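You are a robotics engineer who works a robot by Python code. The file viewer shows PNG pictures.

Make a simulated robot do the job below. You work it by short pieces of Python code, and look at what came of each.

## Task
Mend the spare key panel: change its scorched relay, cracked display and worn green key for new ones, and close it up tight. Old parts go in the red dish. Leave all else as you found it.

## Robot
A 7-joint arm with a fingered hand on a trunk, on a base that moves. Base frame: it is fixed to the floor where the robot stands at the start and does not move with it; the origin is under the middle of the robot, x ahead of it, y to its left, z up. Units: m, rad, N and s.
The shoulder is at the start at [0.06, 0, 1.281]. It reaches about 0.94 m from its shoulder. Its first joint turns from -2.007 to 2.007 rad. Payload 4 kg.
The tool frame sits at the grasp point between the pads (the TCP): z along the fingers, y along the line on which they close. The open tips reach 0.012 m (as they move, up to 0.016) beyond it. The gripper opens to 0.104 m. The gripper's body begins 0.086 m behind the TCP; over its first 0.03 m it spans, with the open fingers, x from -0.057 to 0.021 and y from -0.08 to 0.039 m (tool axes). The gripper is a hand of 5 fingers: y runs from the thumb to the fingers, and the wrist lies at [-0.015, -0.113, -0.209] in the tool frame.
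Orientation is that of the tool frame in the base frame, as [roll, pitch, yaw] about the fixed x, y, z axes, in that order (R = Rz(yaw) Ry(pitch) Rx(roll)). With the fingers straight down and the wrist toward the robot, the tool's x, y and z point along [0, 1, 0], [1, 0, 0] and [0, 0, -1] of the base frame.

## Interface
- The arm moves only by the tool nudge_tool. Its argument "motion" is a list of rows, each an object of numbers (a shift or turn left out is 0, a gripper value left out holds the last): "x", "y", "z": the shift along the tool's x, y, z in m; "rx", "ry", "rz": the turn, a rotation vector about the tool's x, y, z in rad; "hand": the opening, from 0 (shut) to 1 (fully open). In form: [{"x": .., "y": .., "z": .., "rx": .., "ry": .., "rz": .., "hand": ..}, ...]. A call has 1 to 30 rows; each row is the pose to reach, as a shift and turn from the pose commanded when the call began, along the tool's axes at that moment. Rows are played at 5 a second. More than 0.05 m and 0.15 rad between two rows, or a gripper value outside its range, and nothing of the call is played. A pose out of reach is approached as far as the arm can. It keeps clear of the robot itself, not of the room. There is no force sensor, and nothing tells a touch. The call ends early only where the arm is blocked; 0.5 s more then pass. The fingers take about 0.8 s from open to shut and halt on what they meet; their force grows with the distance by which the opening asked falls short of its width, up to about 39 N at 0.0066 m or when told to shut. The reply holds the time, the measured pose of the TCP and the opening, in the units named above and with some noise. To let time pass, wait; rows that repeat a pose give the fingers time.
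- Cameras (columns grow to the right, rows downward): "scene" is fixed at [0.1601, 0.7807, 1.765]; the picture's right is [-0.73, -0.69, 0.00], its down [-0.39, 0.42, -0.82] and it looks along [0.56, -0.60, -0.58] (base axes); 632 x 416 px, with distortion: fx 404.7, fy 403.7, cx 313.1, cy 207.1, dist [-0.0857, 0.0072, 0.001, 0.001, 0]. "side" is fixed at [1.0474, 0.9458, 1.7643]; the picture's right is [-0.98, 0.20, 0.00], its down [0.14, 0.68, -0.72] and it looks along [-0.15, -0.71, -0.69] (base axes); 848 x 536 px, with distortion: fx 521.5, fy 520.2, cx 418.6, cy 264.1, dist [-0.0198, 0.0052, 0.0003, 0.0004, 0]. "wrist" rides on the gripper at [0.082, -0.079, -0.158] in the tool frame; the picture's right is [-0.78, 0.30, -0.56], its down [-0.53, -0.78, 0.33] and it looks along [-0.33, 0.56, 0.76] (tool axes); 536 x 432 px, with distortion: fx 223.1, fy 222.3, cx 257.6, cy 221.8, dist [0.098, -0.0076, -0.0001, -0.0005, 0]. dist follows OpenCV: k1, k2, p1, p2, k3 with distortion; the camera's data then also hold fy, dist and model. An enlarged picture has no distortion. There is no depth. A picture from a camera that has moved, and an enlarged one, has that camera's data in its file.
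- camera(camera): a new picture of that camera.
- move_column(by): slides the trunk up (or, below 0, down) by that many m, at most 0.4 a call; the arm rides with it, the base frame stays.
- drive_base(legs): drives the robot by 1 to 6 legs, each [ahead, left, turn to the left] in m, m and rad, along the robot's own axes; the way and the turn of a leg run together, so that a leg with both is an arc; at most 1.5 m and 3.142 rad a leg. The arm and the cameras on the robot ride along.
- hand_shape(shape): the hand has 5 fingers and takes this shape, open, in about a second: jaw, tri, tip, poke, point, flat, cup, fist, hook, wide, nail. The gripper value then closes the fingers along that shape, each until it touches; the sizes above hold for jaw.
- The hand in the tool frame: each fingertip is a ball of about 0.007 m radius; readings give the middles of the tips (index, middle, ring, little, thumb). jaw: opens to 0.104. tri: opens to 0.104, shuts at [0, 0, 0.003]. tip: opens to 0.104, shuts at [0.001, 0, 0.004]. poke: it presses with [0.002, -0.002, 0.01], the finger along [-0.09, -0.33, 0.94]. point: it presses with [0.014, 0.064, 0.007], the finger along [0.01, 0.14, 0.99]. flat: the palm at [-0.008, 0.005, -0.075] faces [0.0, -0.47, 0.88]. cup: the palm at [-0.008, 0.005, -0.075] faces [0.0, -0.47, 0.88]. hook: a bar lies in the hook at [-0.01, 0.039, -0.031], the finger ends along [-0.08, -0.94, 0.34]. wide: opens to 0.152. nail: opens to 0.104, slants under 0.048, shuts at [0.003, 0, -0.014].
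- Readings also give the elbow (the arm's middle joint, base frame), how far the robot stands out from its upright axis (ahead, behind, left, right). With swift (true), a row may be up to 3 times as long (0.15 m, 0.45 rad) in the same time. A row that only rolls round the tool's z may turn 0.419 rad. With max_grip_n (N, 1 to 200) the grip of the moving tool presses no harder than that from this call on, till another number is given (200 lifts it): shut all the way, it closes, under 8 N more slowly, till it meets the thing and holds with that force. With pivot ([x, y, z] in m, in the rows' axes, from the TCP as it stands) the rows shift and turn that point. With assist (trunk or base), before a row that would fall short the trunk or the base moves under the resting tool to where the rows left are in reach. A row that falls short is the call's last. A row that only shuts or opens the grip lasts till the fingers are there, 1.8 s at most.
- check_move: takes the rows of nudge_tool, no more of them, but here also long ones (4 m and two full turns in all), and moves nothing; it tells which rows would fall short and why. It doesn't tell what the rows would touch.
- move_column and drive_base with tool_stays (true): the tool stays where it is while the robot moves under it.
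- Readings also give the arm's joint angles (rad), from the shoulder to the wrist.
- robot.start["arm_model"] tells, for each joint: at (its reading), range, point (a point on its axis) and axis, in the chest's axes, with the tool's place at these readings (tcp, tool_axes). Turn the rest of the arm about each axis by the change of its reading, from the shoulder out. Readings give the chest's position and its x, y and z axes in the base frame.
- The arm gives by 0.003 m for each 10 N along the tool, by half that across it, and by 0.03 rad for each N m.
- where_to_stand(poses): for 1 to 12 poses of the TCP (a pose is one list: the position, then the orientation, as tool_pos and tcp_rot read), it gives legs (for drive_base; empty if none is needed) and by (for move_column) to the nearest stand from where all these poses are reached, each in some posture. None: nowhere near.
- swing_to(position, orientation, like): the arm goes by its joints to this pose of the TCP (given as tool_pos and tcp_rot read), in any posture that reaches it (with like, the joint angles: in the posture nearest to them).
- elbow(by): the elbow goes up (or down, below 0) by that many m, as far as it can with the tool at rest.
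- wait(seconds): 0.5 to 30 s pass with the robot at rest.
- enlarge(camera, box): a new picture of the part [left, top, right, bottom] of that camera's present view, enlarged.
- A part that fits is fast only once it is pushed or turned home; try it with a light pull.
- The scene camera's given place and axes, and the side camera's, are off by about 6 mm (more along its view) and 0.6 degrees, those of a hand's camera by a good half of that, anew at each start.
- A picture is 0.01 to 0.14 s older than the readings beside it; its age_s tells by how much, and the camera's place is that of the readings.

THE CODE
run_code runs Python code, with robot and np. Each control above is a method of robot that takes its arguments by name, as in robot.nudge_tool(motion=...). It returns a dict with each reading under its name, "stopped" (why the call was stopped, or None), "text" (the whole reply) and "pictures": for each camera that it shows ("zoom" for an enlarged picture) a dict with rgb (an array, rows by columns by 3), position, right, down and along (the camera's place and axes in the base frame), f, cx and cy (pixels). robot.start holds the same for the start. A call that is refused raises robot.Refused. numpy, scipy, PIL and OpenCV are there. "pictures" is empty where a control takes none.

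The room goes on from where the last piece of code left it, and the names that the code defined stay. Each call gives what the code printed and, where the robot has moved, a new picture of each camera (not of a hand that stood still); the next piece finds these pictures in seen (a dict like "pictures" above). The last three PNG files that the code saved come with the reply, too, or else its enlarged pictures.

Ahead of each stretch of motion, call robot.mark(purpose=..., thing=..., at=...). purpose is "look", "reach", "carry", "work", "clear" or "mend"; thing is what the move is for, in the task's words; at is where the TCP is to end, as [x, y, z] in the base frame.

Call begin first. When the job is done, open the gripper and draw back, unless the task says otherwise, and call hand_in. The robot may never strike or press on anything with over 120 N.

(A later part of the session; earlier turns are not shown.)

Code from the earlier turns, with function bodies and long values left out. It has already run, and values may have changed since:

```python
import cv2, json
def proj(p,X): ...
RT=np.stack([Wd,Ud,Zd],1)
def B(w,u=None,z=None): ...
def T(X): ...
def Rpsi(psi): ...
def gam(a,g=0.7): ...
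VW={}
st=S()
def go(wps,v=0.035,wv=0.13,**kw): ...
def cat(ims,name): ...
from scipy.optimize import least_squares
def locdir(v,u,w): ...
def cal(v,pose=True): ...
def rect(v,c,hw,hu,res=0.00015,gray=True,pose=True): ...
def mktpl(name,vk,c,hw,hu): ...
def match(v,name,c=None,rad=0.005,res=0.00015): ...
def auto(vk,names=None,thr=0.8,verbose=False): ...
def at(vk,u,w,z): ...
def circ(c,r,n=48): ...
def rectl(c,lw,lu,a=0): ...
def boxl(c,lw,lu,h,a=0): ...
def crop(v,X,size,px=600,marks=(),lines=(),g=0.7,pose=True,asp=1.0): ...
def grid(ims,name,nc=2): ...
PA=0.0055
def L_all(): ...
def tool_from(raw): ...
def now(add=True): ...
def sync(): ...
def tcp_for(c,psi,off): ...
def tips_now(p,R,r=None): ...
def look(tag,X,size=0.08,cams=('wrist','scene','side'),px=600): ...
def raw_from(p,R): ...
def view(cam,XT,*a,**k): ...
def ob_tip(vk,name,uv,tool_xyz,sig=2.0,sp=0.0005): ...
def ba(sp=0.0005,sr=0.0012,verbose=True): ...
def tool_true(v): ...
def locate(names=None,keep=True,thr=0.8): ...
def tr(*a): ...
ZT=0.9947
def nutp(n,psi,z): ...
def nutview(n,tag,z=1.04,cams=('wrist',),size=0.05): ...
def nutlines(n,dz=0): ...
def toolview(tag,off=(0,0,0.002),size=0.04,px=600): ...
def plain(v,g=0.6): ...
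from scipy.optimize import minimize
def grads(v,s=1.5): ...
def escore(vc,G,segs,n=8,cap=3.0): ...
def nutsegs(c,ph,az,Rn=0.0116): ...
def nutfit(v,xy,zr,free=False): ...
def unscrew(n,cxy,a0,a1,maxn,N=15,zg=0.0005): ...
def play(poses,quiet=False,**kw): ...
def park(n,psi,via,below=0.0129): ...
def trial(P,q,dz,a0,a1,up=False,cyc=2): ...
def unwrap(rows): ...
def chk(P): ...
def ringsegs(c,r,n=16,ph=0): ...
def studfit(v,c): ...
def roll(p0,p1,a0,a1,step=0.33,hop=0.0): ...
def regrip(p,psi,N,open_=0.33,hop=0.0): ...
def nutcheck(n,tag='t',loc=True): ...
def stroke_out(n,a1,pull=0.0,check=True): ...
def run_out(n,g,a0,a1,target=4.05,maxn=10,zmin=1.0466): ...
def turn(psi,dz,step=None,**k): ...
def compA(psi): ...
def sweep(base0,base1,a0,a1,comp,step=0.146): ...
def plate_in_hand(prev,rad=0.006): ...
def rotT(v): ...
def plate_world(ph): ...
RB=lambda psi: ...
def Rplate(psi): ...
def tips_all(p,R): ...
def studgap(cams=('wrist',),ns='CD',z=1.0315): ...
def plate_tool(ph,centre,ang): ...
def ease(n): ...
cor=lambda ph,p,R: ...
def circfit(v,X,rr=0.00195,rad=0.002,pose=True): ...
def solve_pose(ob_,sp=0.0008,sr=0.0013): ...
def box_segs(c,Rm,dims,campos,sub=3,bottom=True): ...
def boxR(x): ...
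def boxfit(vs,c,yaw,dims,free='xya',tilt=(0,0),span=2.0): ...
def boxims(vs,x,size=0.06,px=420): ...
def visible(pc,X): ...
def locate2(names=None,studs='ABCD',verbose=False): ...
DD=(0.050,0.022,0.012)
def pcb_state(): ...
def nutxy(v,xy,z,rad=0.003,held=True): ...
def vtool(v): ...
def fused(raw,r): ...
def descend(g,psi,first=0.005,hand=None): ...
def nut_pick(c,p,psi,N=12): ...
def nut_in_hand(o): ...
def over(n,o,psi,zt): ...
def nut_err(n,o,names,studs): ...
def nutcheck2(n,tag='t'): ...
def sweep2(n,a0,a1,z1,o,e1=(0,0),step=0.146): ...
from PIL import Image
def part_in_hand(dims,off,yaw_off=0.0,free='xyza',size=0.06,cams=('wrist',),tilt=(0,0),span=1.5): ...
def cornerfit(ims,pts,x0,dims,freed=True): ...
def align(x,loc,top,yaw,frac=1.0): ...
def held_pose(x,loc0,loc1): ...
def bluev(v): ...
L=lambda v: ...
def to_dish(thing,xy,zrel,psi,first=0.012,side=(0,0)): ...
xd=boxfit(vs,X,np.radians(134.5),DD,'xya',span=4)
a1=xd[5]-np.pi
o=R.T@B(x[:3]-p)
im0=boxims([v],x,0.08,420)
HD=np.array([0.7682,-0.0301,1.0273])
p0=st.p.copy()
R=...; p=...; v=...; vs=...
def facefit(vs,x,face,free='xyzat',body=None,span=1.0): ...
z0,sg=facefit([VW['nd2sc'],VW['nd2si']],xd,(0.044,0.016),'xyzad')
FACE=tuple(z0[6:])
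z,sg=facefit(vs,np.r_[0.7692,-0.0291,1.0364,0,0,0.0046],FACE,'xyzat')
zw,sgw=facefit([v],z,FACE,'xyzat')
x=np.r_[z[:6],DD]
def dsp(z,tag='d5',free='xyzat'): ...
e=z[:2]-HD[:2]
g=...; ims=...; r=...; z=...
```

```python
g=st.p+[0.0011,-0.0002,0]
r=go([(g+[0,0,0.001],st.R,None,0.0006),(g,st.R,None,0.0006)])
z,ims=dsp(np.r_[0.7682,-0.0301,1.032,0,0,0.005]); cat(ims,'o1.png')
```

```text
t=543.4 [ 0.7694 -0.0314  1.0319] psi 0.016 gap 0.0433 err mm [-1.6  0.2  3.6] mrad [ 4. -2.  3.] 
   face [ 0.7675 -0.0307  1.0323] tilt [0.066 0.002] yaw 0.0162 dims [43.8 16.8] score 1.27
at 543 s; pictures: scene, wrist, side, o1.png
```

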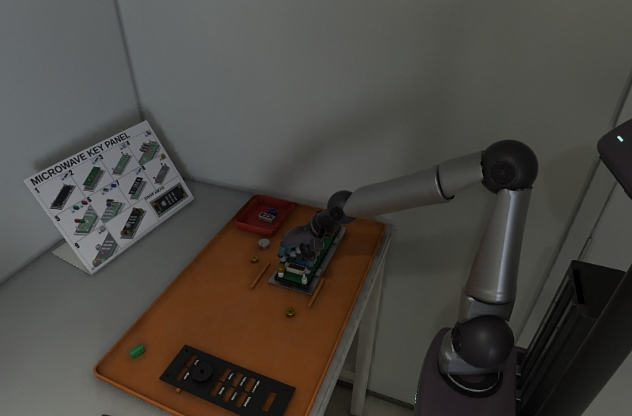

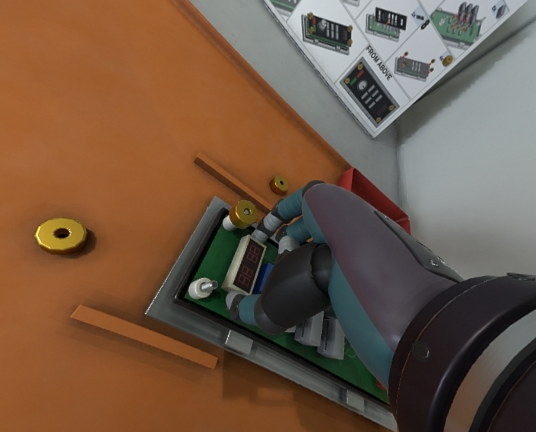

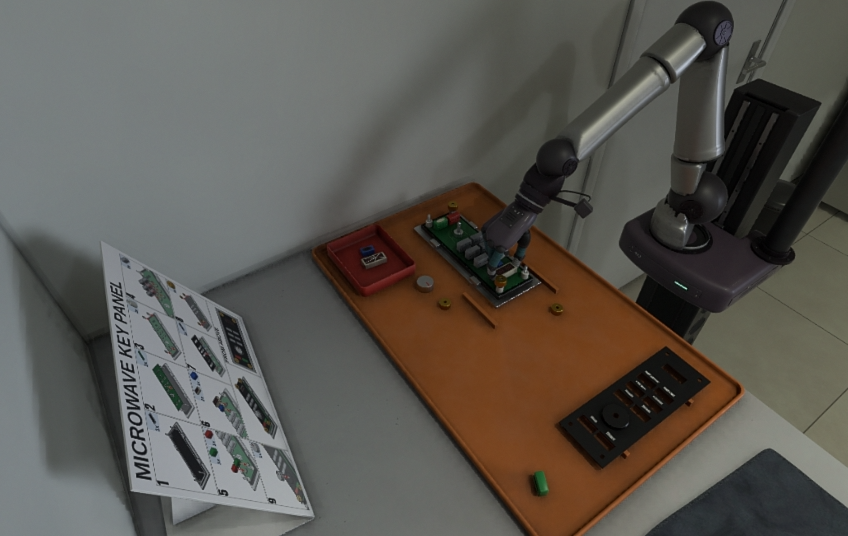

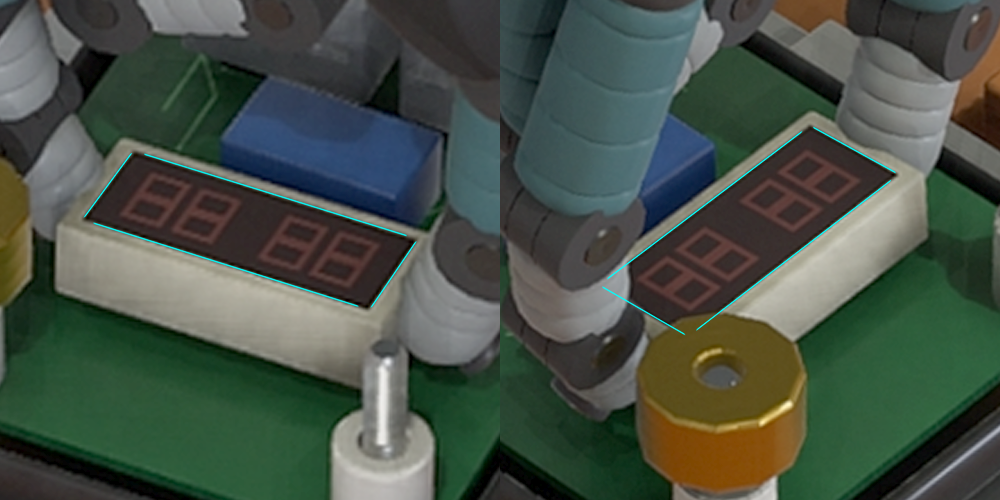

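```python
def ortho(v,c,half,z,res=0.0001):
    vc=cal(v); a=np.arange(-half[0],half[0],res); b=np.arange(-half[1],half[1],res); A,Bb=np.meshgrid(a,b,indexing='ij')
    P=np.stack([c[0]+A,c[1]+Bb,np.full_like(A,z)],-1); uv=proj(vc,P@RT.T)
    return cv2.remap(v['rgb'],uv[...,0].astype(np.float32),uv[...,1].astype(np.float32),cv2.INTER_CUBIC)
rows=[]
for tag in ('d0','h1','d5'):
    for c in ('sc','si'):
        a=gam(ortho(VW[tag+c],(0.768,-0.045),(0.03,0.032),1.0270,0.00014),0.55).copy()
        for uu in (-0.0662,-0.0502,-0.0385,-0.0217): cv2.line(a,(int((uu+0.077)/0.00014),0),(int((uu+0.077)/0.00014),a.shape[0]),(0,255,255),1)
        for ww in (0.7546,0.7826): cv2.line(a,(0,int((ww-0.738)/0.00014)),(a.shape[1],int((ww-0.738)/0.00014)),(0,255,255),1)
        rows.append(Image.fromarray(a))
grid([rows[i] for i in (0,2,4,1,3,5)],'o1.png',3)
```

```text
at 543 s; pictures: o1.png
```

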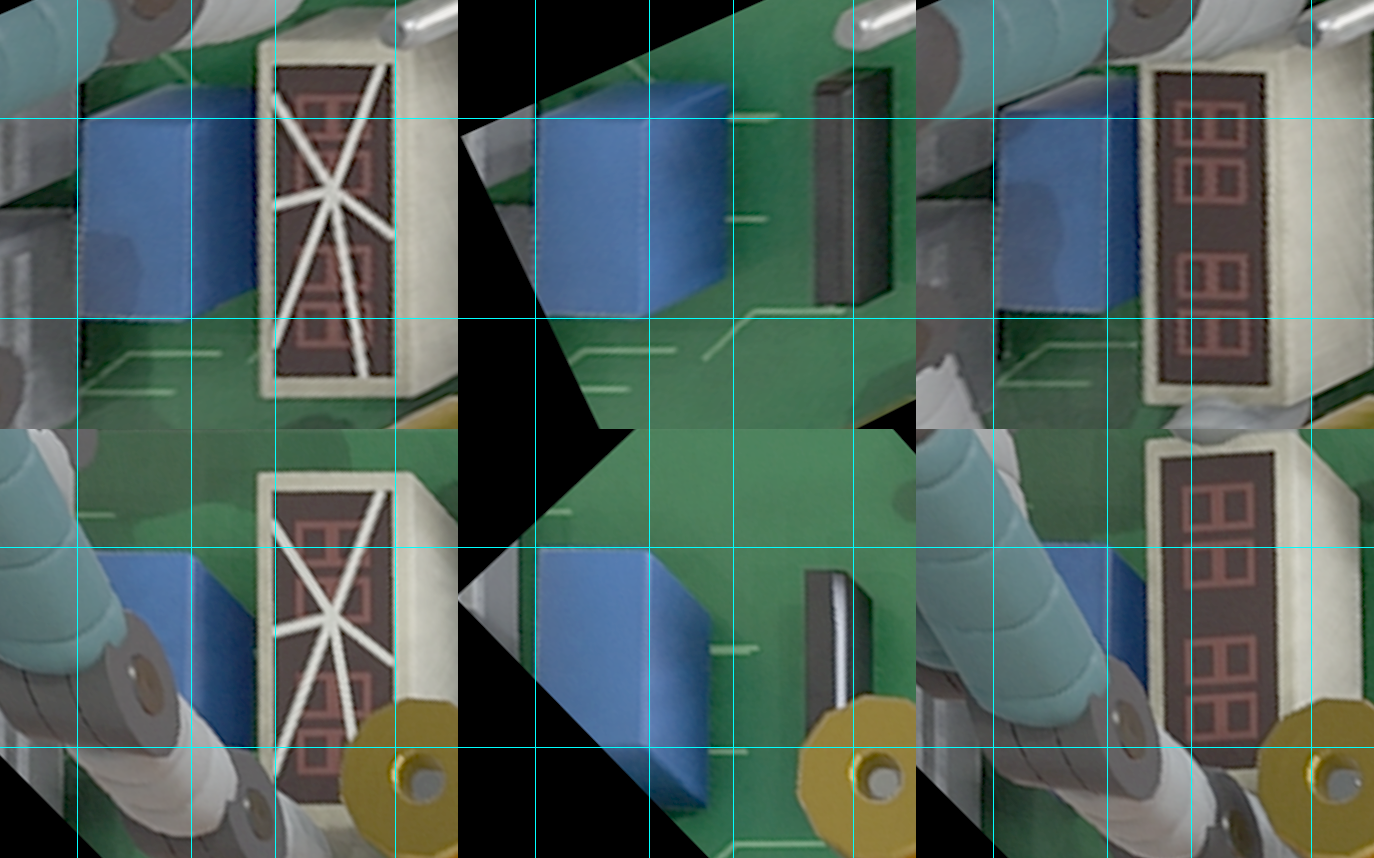

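```python
g=st.p+[-0.0008,0.0012,0]
r=go([(g,st.R,None,0.001),(g-[0,0,0.003],st.R,None,0.001)],max_grip_n=22); print(r['fingertips'])
z,ims=dsp(np.r_[0.7675,-0.0301,1.031,0,0,0.005]); cat(ims,'o1.png')
```

```text
t=544.6 [ 0.7684 -0.0298  1.031 ] psi 0.016 gap 0.0412 err mm [-1.7  0.6  5.7] mrad [ 4. -4.  3.] 
[[-0.0007, 0.0283, 0.004], [-0.0085, -0.0021, -0.0585], [-0.0243, -0.0049, -0.0652], [-0.0373, -0.0046, -0.0701], [-0.0015, -0.0301, 0.0034]]
   face [ 0.7674 -0.0304  1.0321] tilt [ 0.037 -0.007] yaw 0.0113 dims [43.8 16.8] score 1.26
at 545 s; pictures: scene, wrist, side, o1.png
```

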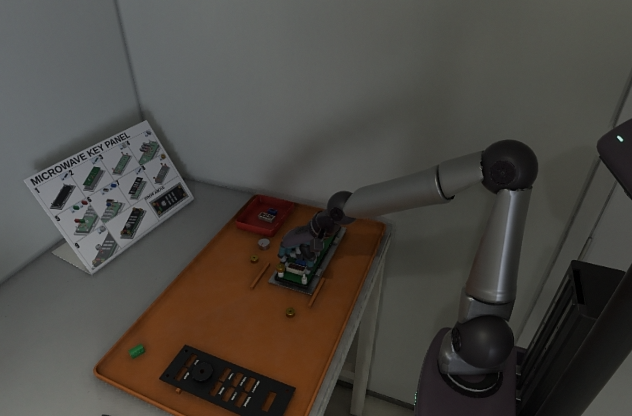

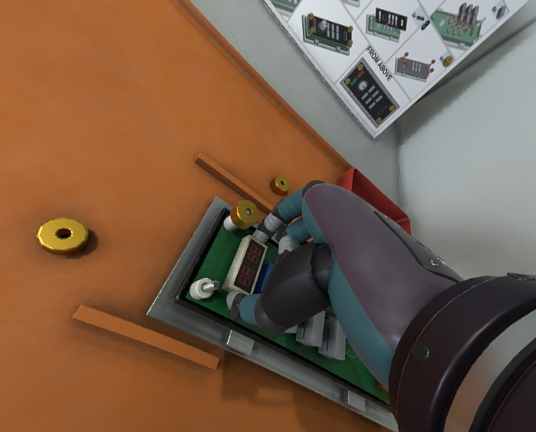

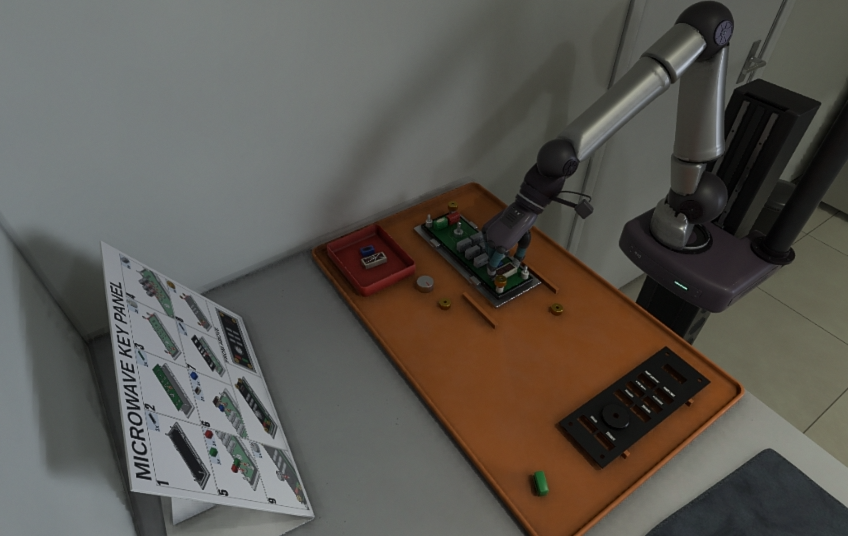

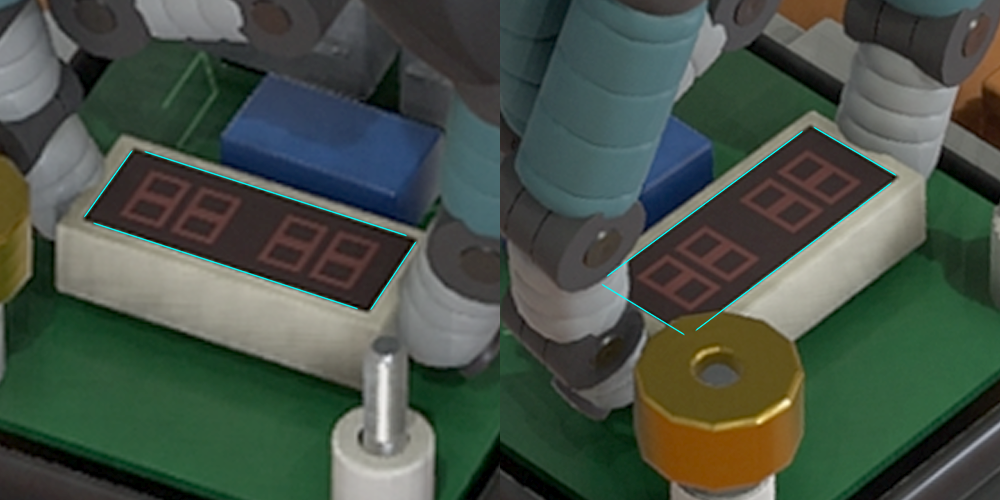

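```python
p0=st.p.copy()
play([(p0+[-0.001,0,0.004],st.R,None),(p0+[-0.0015,0,0.005],st.R,0.56)],quiet=True)
r=go([([0.7692,-0.0300,1.049],PA,None,0.009)],quiet=True); st.psi=PA
r=play([(st.p,st.R,0.03)],max_grip_n=8); print(r['fingertips'])
z,ims=dsp(np.r_[0.7675,-0.0301,1.031,0,0,0.005]); v=toolview('t',size=0.08); p,R=vtool(v); print(tips_all(p,R)); cat(ims+[crop(v,z[:3],0.07,500)],'o1.png')
```

```text
t=549.6 [ 0.7677 -0.0301  1.0514] psi 0.004 gap 0.005 err mm [-1.5 -0.1  2.4] mrad [-5. -5. -1.] 
[[0.0017, 0.0073, 0.004], [-0.0094, -0.0033, -0.0475], [-0.0255, -0.0076, -0.0554], [-0.0365, -0.0079, -0.0614], [-0.0001, -0.01, 0.0027]]
   face [ 0.7675 -0.0303  1.032 ] tilt [ 0.024 -0.004] yaw 0.0087 dims [43.8 16.8] score 1.01
[[ 0.775  -0.0281  1.046 ]
 [ 0.7642 -0.039   1.0975]
 [ 0.76   -0.0551  1.1054]
 [ 0.7597 -0.0661  1.1115]
 [ 0.7577 -0.03    1.0472]]
at 550 s; pictures: scene, wrist, side, o1.png
```

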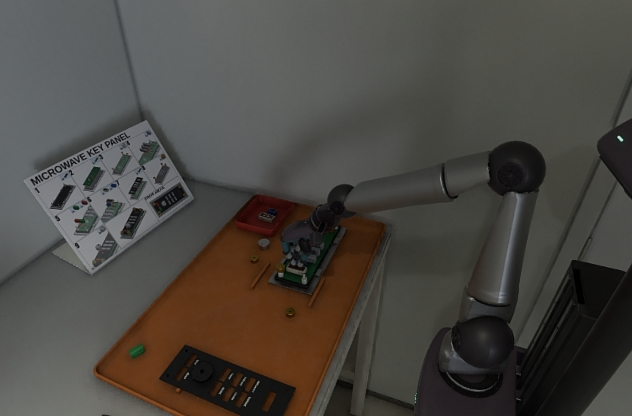

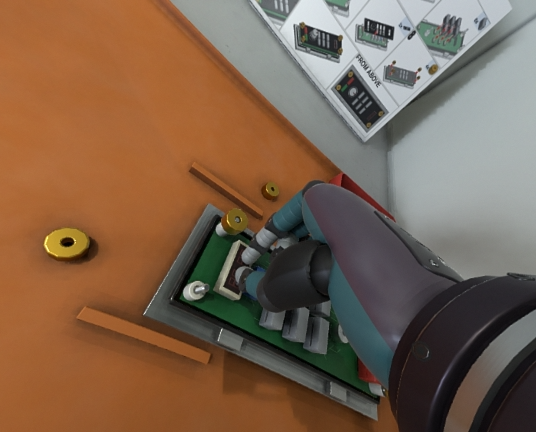

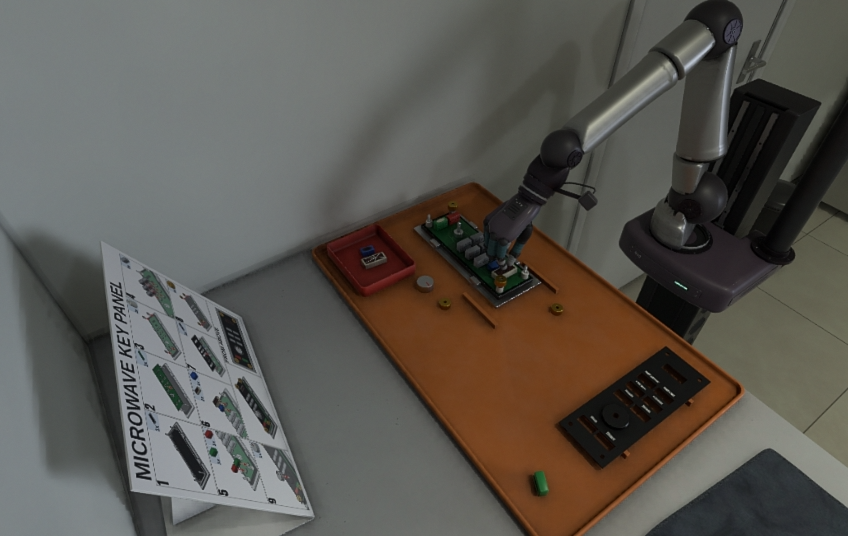

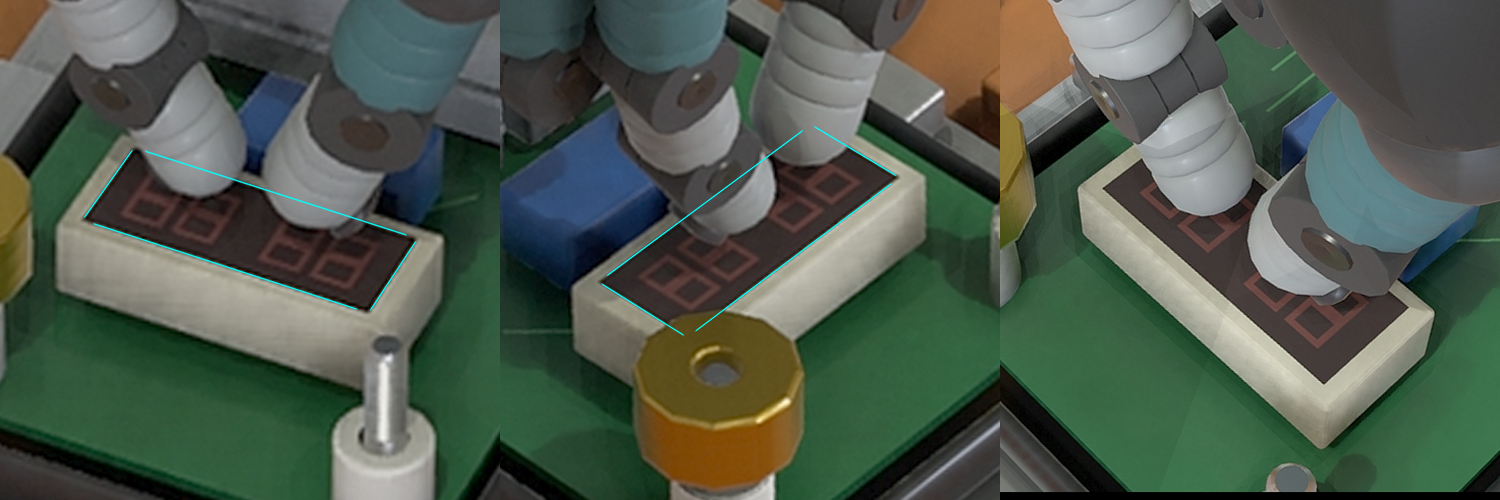

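```python
g=st.p+[0.0003,-0.0002,0]
r=go([([g[0],g[1],1.044],PA,None,0.003),([g[0],g[1],1.035],PA,None,0.0015)]); print(r['fingertips'])
z,ims=dsp(np.r_[0.7675,-0.0301,1.030,0,0,0.005]); v=toolview('t',size=0.08); p,R=vtool(v); print(tips_all(p,R)); cat(ims+[crop(v,z[:3],0.07,500)],'o1.png')
```

```text
t=551.7 [ 0.7686 -0.0285  1.0419] psi 0.007 gap 0.0016 err mm [-0.9  1.7  6.9] mrad [-5. -6.  2.] 
[[0.0017, 0.0073, 0.004], [-0.0094, -0.0033, -0.0475], [-0.0255, -0.0076, -0.0554], [-0.0368, -0.008, -0.0611], [-0.0001, -0.01, 0.0027]]
   face [ 0.7676 -0.0294  1.0297] tilt [-0.091 -0.006] yaw -0.0036 dims [43.8 16.8] score 0.89
[[ 0.7756 -0.0269  1.037 ]
 [ 0.7648 -0.0379  1.0885]
 [ 0.7605 -0.054   1.0965]
 [ 0.7602 -0.0653  1.1022]
 [ 0.7583 -0.0288  1.0382]]
at 552 s; pictures: scene, wrist, side, o1.png
```

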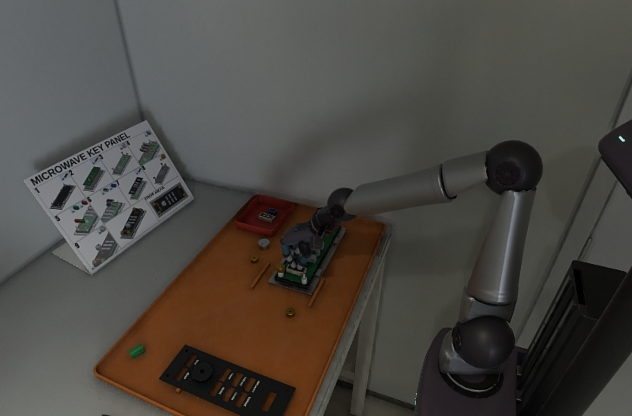

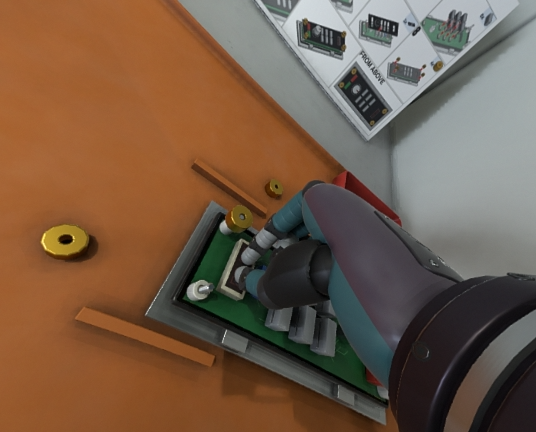

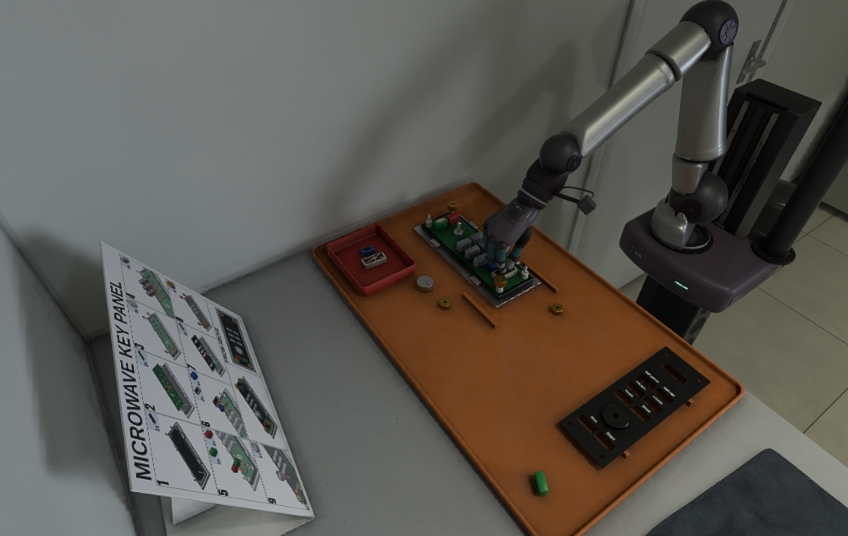

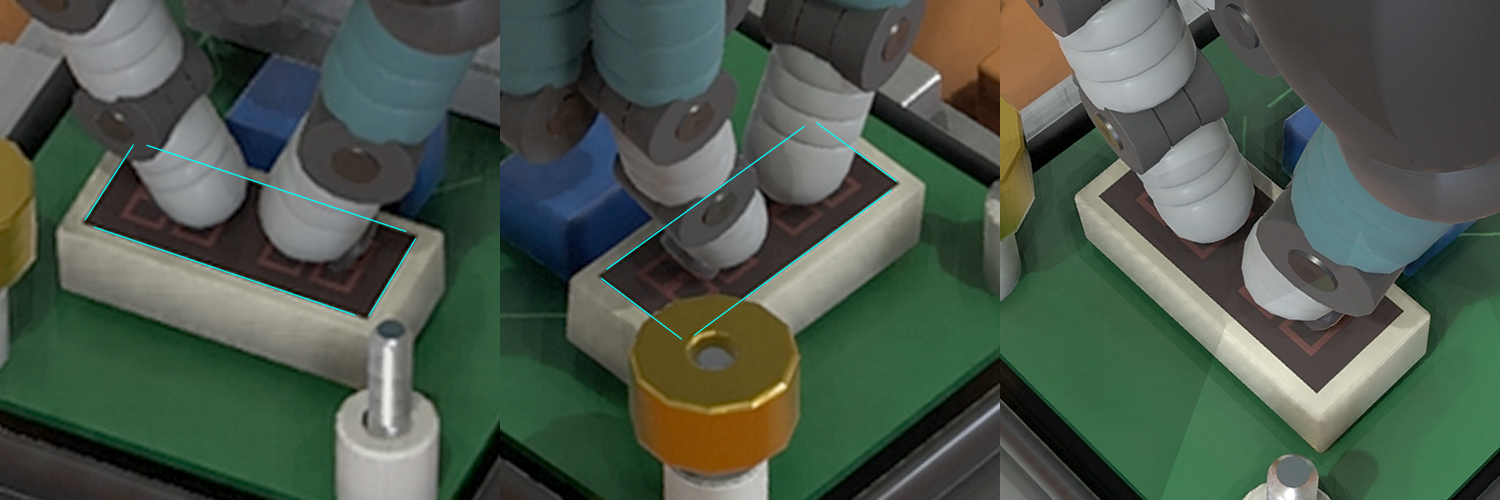

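```python
g=st.p+[0,-0.0022,0]
r=go([(g+[0,0,0.001],PA,None,0.0012),(g-[0,0,0.003],PA,None,0.0013)]); print(r['fingertips'])
z,ims=dsp(np.r_[0.7675,-0.0301,1.028,0,0,0.005]); v=toolview('t',size=0.08); p,R=vtool(v); print(tips_all(p,R)); cat(ims+[crop(v,z[:3],0.07,500)],'o1.png')
```

```text
t=553.6 [ 0.7679 -0.0324  1.0389] psi 0.007 gap 0.0037 err mm [-1.6  0.   6.9] mrad [-3. -6.  2.] 
[[0.0025, 0.0051, 0.0031], [-0.0088, -0.0027, -0.0566], [-0.0251, -0.007, -0.0635], [-0.0363, -0.006, -0.0679], [0.0008, -0.0059, 0.0013]]
   face [ 0.7679 -0.0304  1.0272] tilt [0.001 0.002] yaw -0.0001 dims [43.8 16.8] score 0.93
[[ 0.7727 -0.0299  1.0344]
 [ 0.7647 -0.0411  1.0941]
 [ 0.7605 -0.0574  1.101 ]
 [ 0.7615 -0.0685  1.1054]
 [ 0.7618 -0.0316  1.0361]]
at 554 s; pictures: scene, wrist, side, o1.png
```

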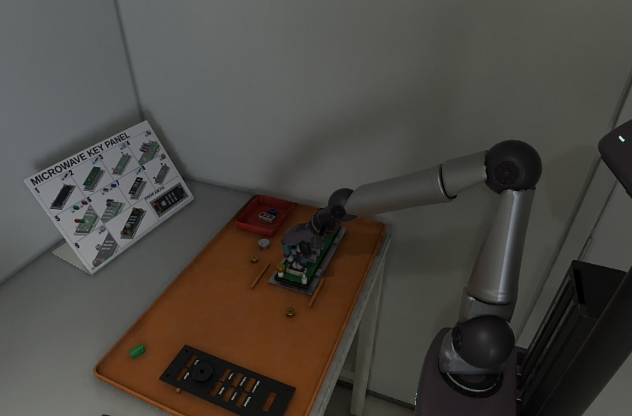

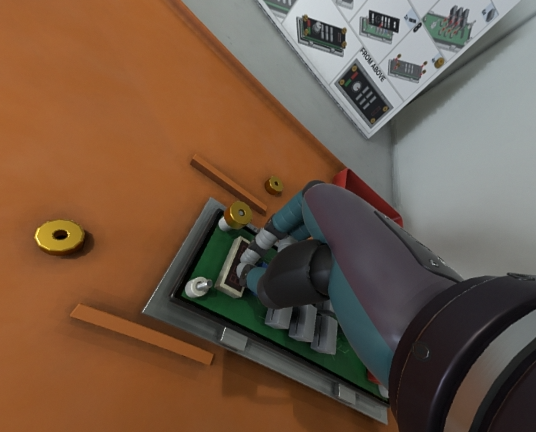

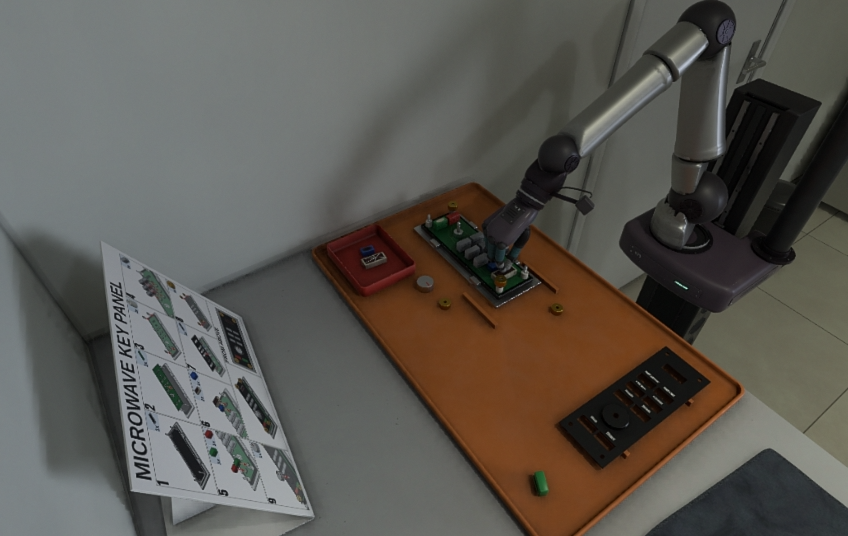

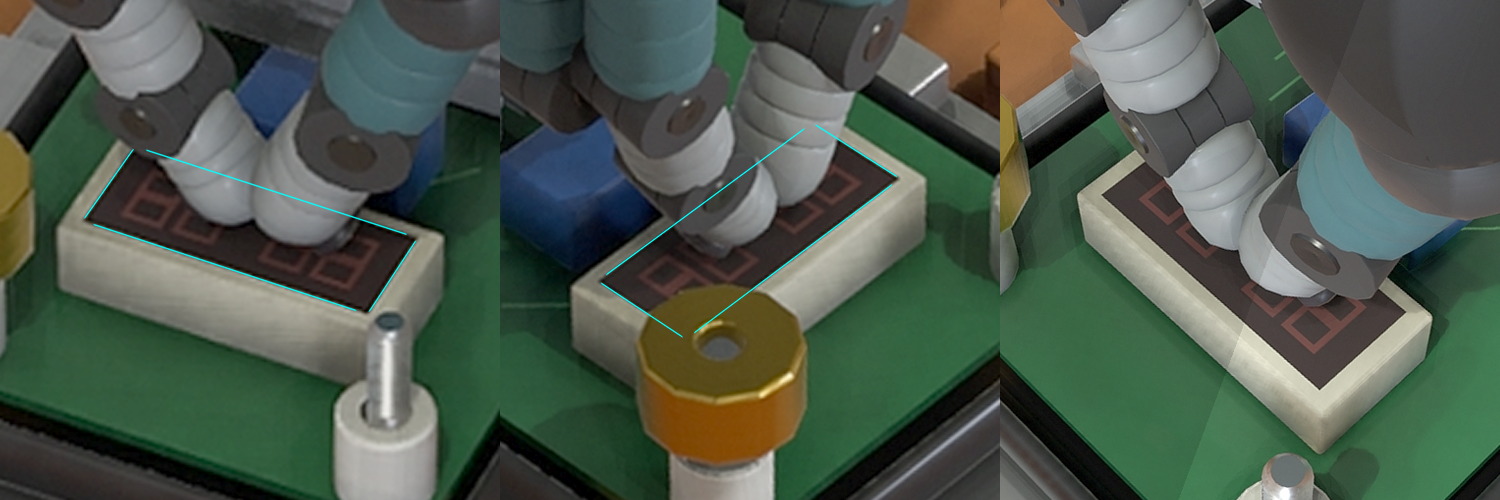

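```python
g=np.array([0.7694,-0.0300,1.0272])
r=go([([g[0],-0.031,1.043],PA,None,0.006)],quiet=True)
play([(np.array([g[0],g[1],1.044]),st.R,0.57)]*2,quiet=True)
descend(g,PA); r=play([(st.p,st.R,0.0)],max_grip_n=14)
r=go([(g+[0,0,0.004],PA,None,0.0015)])
z,ims=dsp(np.r_[0.7675,-0.0301,1.031,0,0,0.005]); grid(ims+pcb_state(),'o1.png',2)
```

```text
t=558.6 [ 0.7676 -0.0292  1.0295] psi 0.008 gap 0.0445 err mm [-1.8  0.8  2.3] mrad [-3. -2.  3.] 
t=559.5 [ 0.7677 -0.0294  1.0331] psi 0.005 gap 0.0442 err mm [-1.7  0.6  1.9] mrad [-1. -5. -0.] 
   face [ 0.7675 -0.0307  1.0303] tilt [ 0.014 -0.   ] yaw 0.0050 dims [43.8 16.8] score 1.20
at 560 s; pictures: scene, wrist, side, o1.png
```

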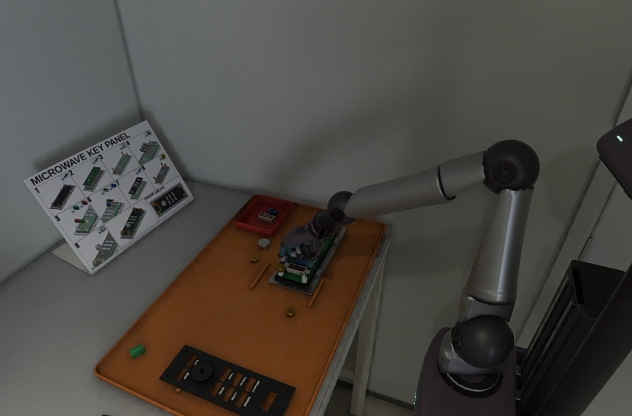

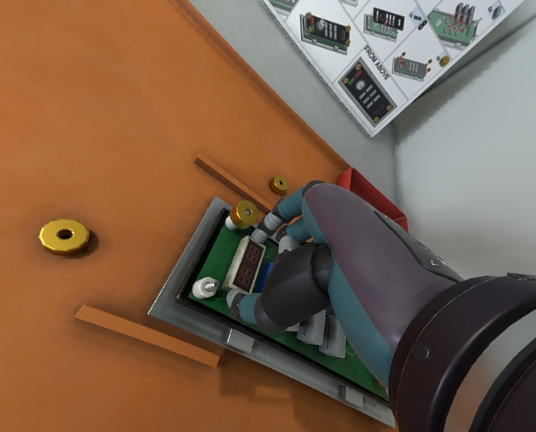

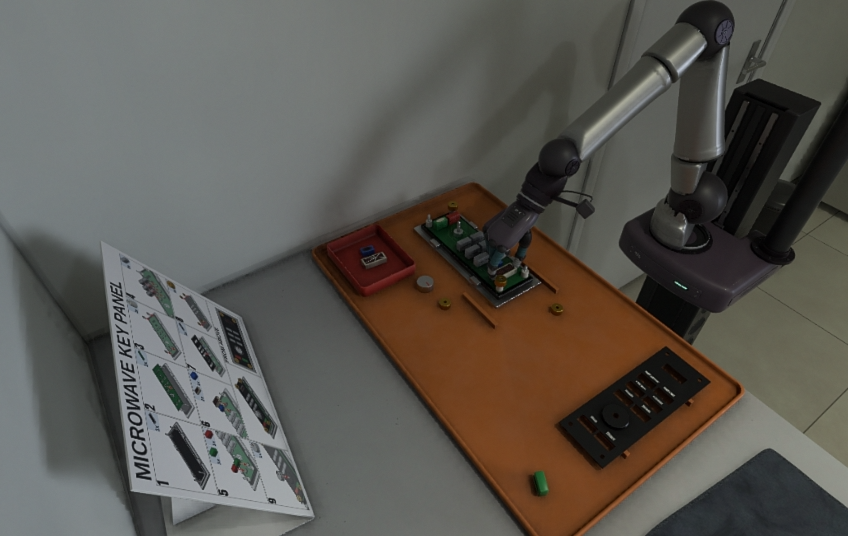

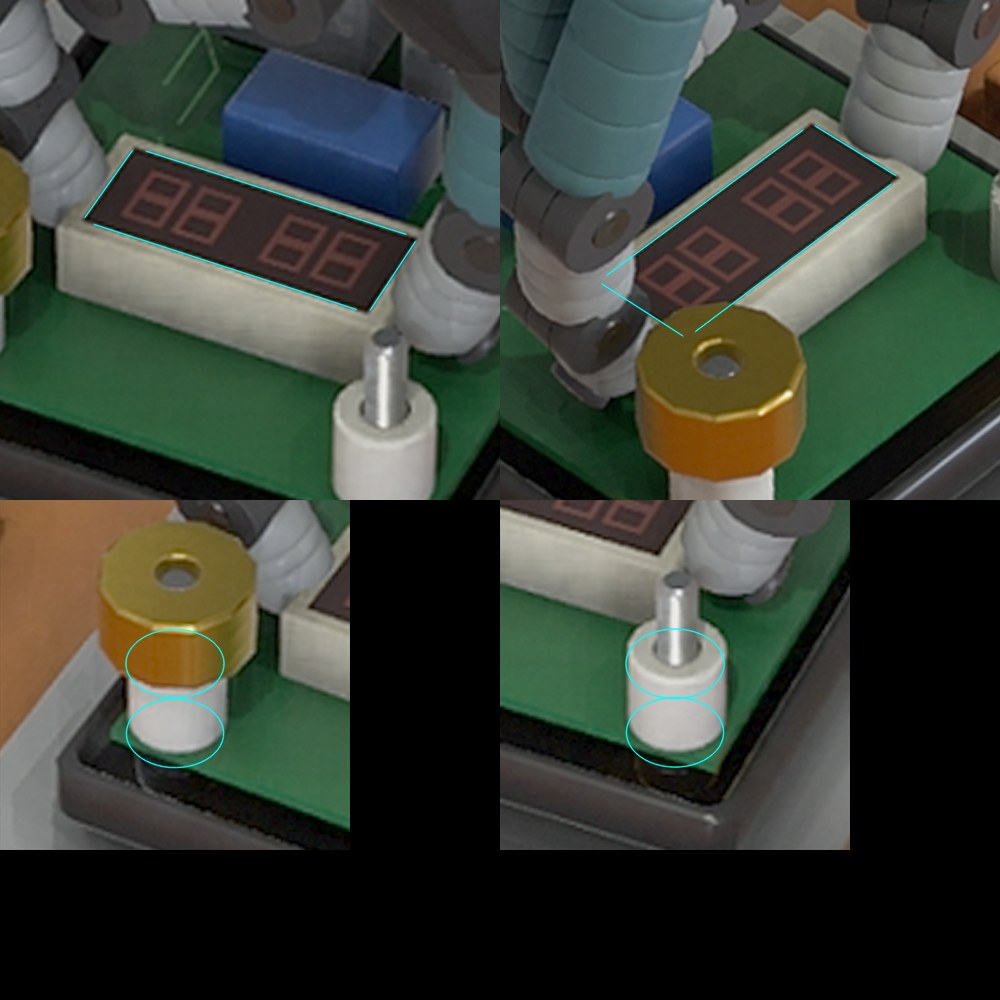

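```python
r=go([(g-[0,0,0.001],PA,None,0.002)],quiet=True)
robot.mark(purpose='clear',thing='new display',at=B(g+[0,0,0.03]).tolist())
play([(st.p,st.R,0.56)],quiet=True)
z,_=dsp(np.r_[0.7675,-0.0301,1.0273,0,0,0.005])
X=np.array([0.787,-0.225,1.0363]); vs=look('k0',X-[0,0,0.008],0.08,cams=('scene','side'))
ims=[crop(v,X-[0,0,0.008],0.07,600,g=0.55) for v in vs]
X2=np.array([0.995,0.32,ZT+0.02]); vs2=look('nk',X2-[0,0,0.008],0.08,cams=('scene','side'))
ims+=[crop(v,X2-[0,0,0.008],0.07,600,g=0.55) for v in vs2]
grid(ims,'o1.png',2)
```

```text
face [ 0.7675 -0.0304  1.0272] tilt [0.004 0.001] yaw 0.0012 dims [43.8 16.8] score 1.29
at 562 s; pictures: scene, wrist, side, o1.png
```

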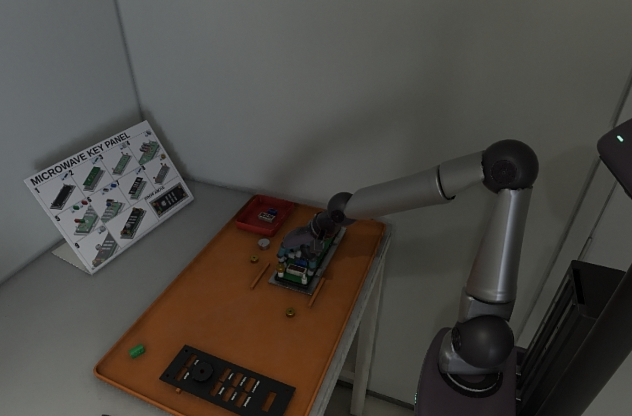

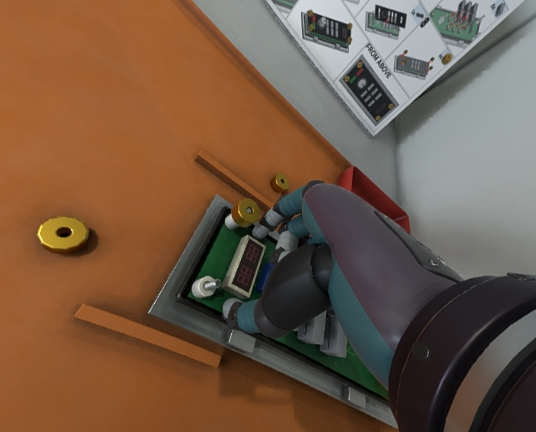

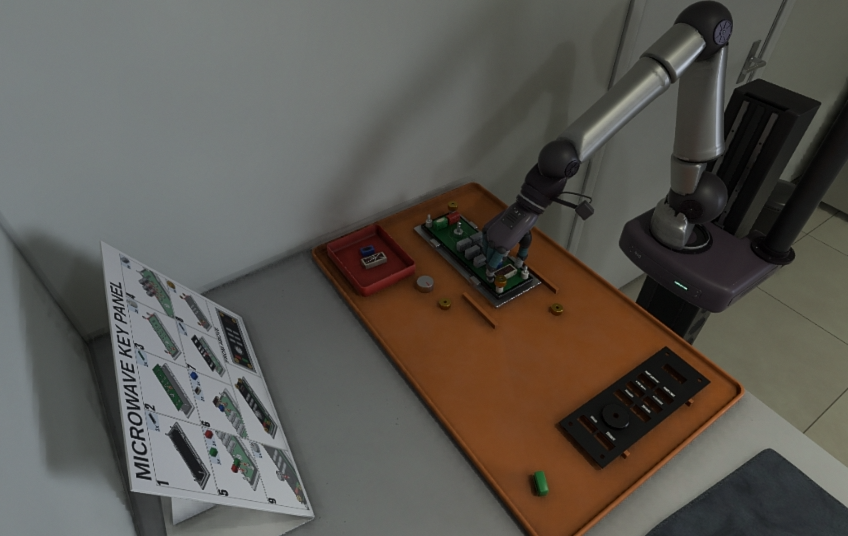

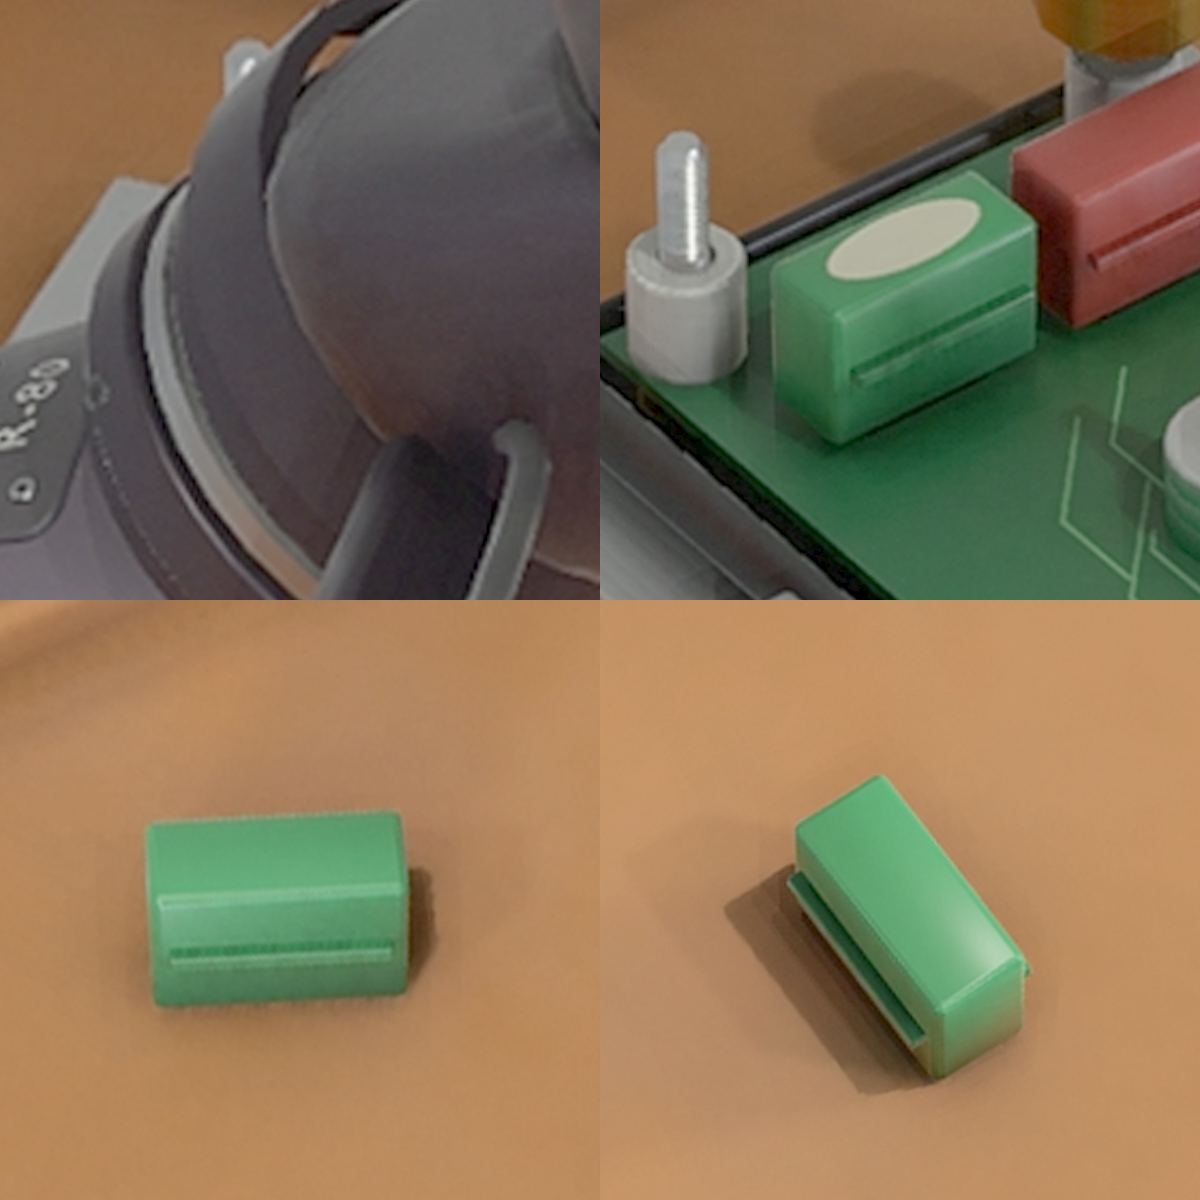

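```python
def cornerfit2(ims,pts,x0,free):
    idx=[i for ch,ii in dict(x=[0],y=[1],z=[2],t=[3,4],a=[5],d=[6,7],h=[8]).items() if ch in free for i in ii]
    def full(y): x=np.array(x0,float); x[idx]=y; return x
    def res(y):
        x=full(y); Rb=boxR(x[3:6]); d=x[6:]-0.0007
        return np.ravel([proj(ims[k].v,B(x[:3]+Rb@np.array([a*d[0]/2,b*d[1]/2,-0.00035-h*d[2]])))-np.array(uv) for k,a,b,h,uv in pts])/2
    s=least_squares(res,np.array(x0,float)[idx],x_scale=np.array([1e-3]*3+[0.05]*3+[1e-3]*3)[idx],loss='soft_l1'); x=full(s.x); print(x.round(4),'res px',(s.fun*2).round(0)); return x
# new key: long axis heading about 1.09; a=+1 is the +u end, b=+1 the side toward the robot
pts=[(2,1,1,0,(155,299)),(2,-1,1,0,(405,286)),(2,1,-1,0,(150,223)),(2,-1,-1,0,(400,211)),(2,1,1,1,(157,406)),(2,-1,1,1,(406,393)),
(3,-1,1,0,(282,175)),(3,-1,-1,0,(197,228)),(3,1,-1,0,(342,413)),(3,1,1,0,(424,358)),(3,1,-1,1,(338,481)),(3,1,1,1,(421,428))]
xk=cornerfit2(ims,pts,np.r_[0.995,0.32,ZT+0.02,0,0,1.09,0.03,0.013,0.02],'xyzadh'); DK=tuple(xk[6:])
pts=[(1,1,-1,0,(173,265)),(1,1,1,0,(238,317)),(1,-1,1,0,(436,221)),(1,-1,-1,0,(372,172)),(1,1,1,1,(238,445)),(1,-1,1,1,(434,347)),(1,1,-1,1,(176,393))]
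xo=cornerfit2(ims,pts,np.r_[0.787,-0.225,1.0360,0,0,PA,DK],'xyah')
Rb=boxR(xk[3:6]); rid=[[xk[:3]+Rb@np.array([a*0.013,b*(DK[1]/2+0.0013),-d]) for a in(-1,1)] for b in (1,-1) for d in (0.0095,)]
cat([crop(v,xk[:3]-[0,0,0.008],0.05,500,lines=rid+list(box_segs(xk[:3],Rb,DK,T(v['position'])))) for v in vs2]+boxims(vs[1:],xo,0.05,500),'o1.png')
for ps in (xk[5]-np.pi/2,):
    print(ps,chk([(np.array([0.9,0.1,1.08]),Rpsi(ps),None),(np.array([xk[0],xk[1],1.06]),Rpsi(ps),None),(np.array([xk[0],xk[1],1.012]),Rpsi(ps),None)]))
```

```text
[0.9968 0.3221 1.0144 0.     0.     1.089  0.0298 0.0125 0.0197] res px [-1.  2. -0.  1. -2.  1. -3. -0. -1.  0. -3.  0. -3. -1. -2. -3. -3. -2. -1. -0.  0. -1. -0.  0.]
[ 0.7856 -0.2256  1.036   0.      0.      0.0124  0.0298  0.0125  0.0199] res px [ 2.  1. -1.  0. -1. -0.  1. -1. -0. -0. -0.  0.  0.  0.]
-0.48182296489303345 would fall short: row 1, 2, 3 (row 1: joint 1, 2 at its end (1 is at the shoulder); short by 0.187 m and 0.471 rad; another posture of the arm reaches the last pose; with assist the robot looks for a place from which the rows are in reach)
at 562 s; pictures: scene, wrist, side, o1.png
```

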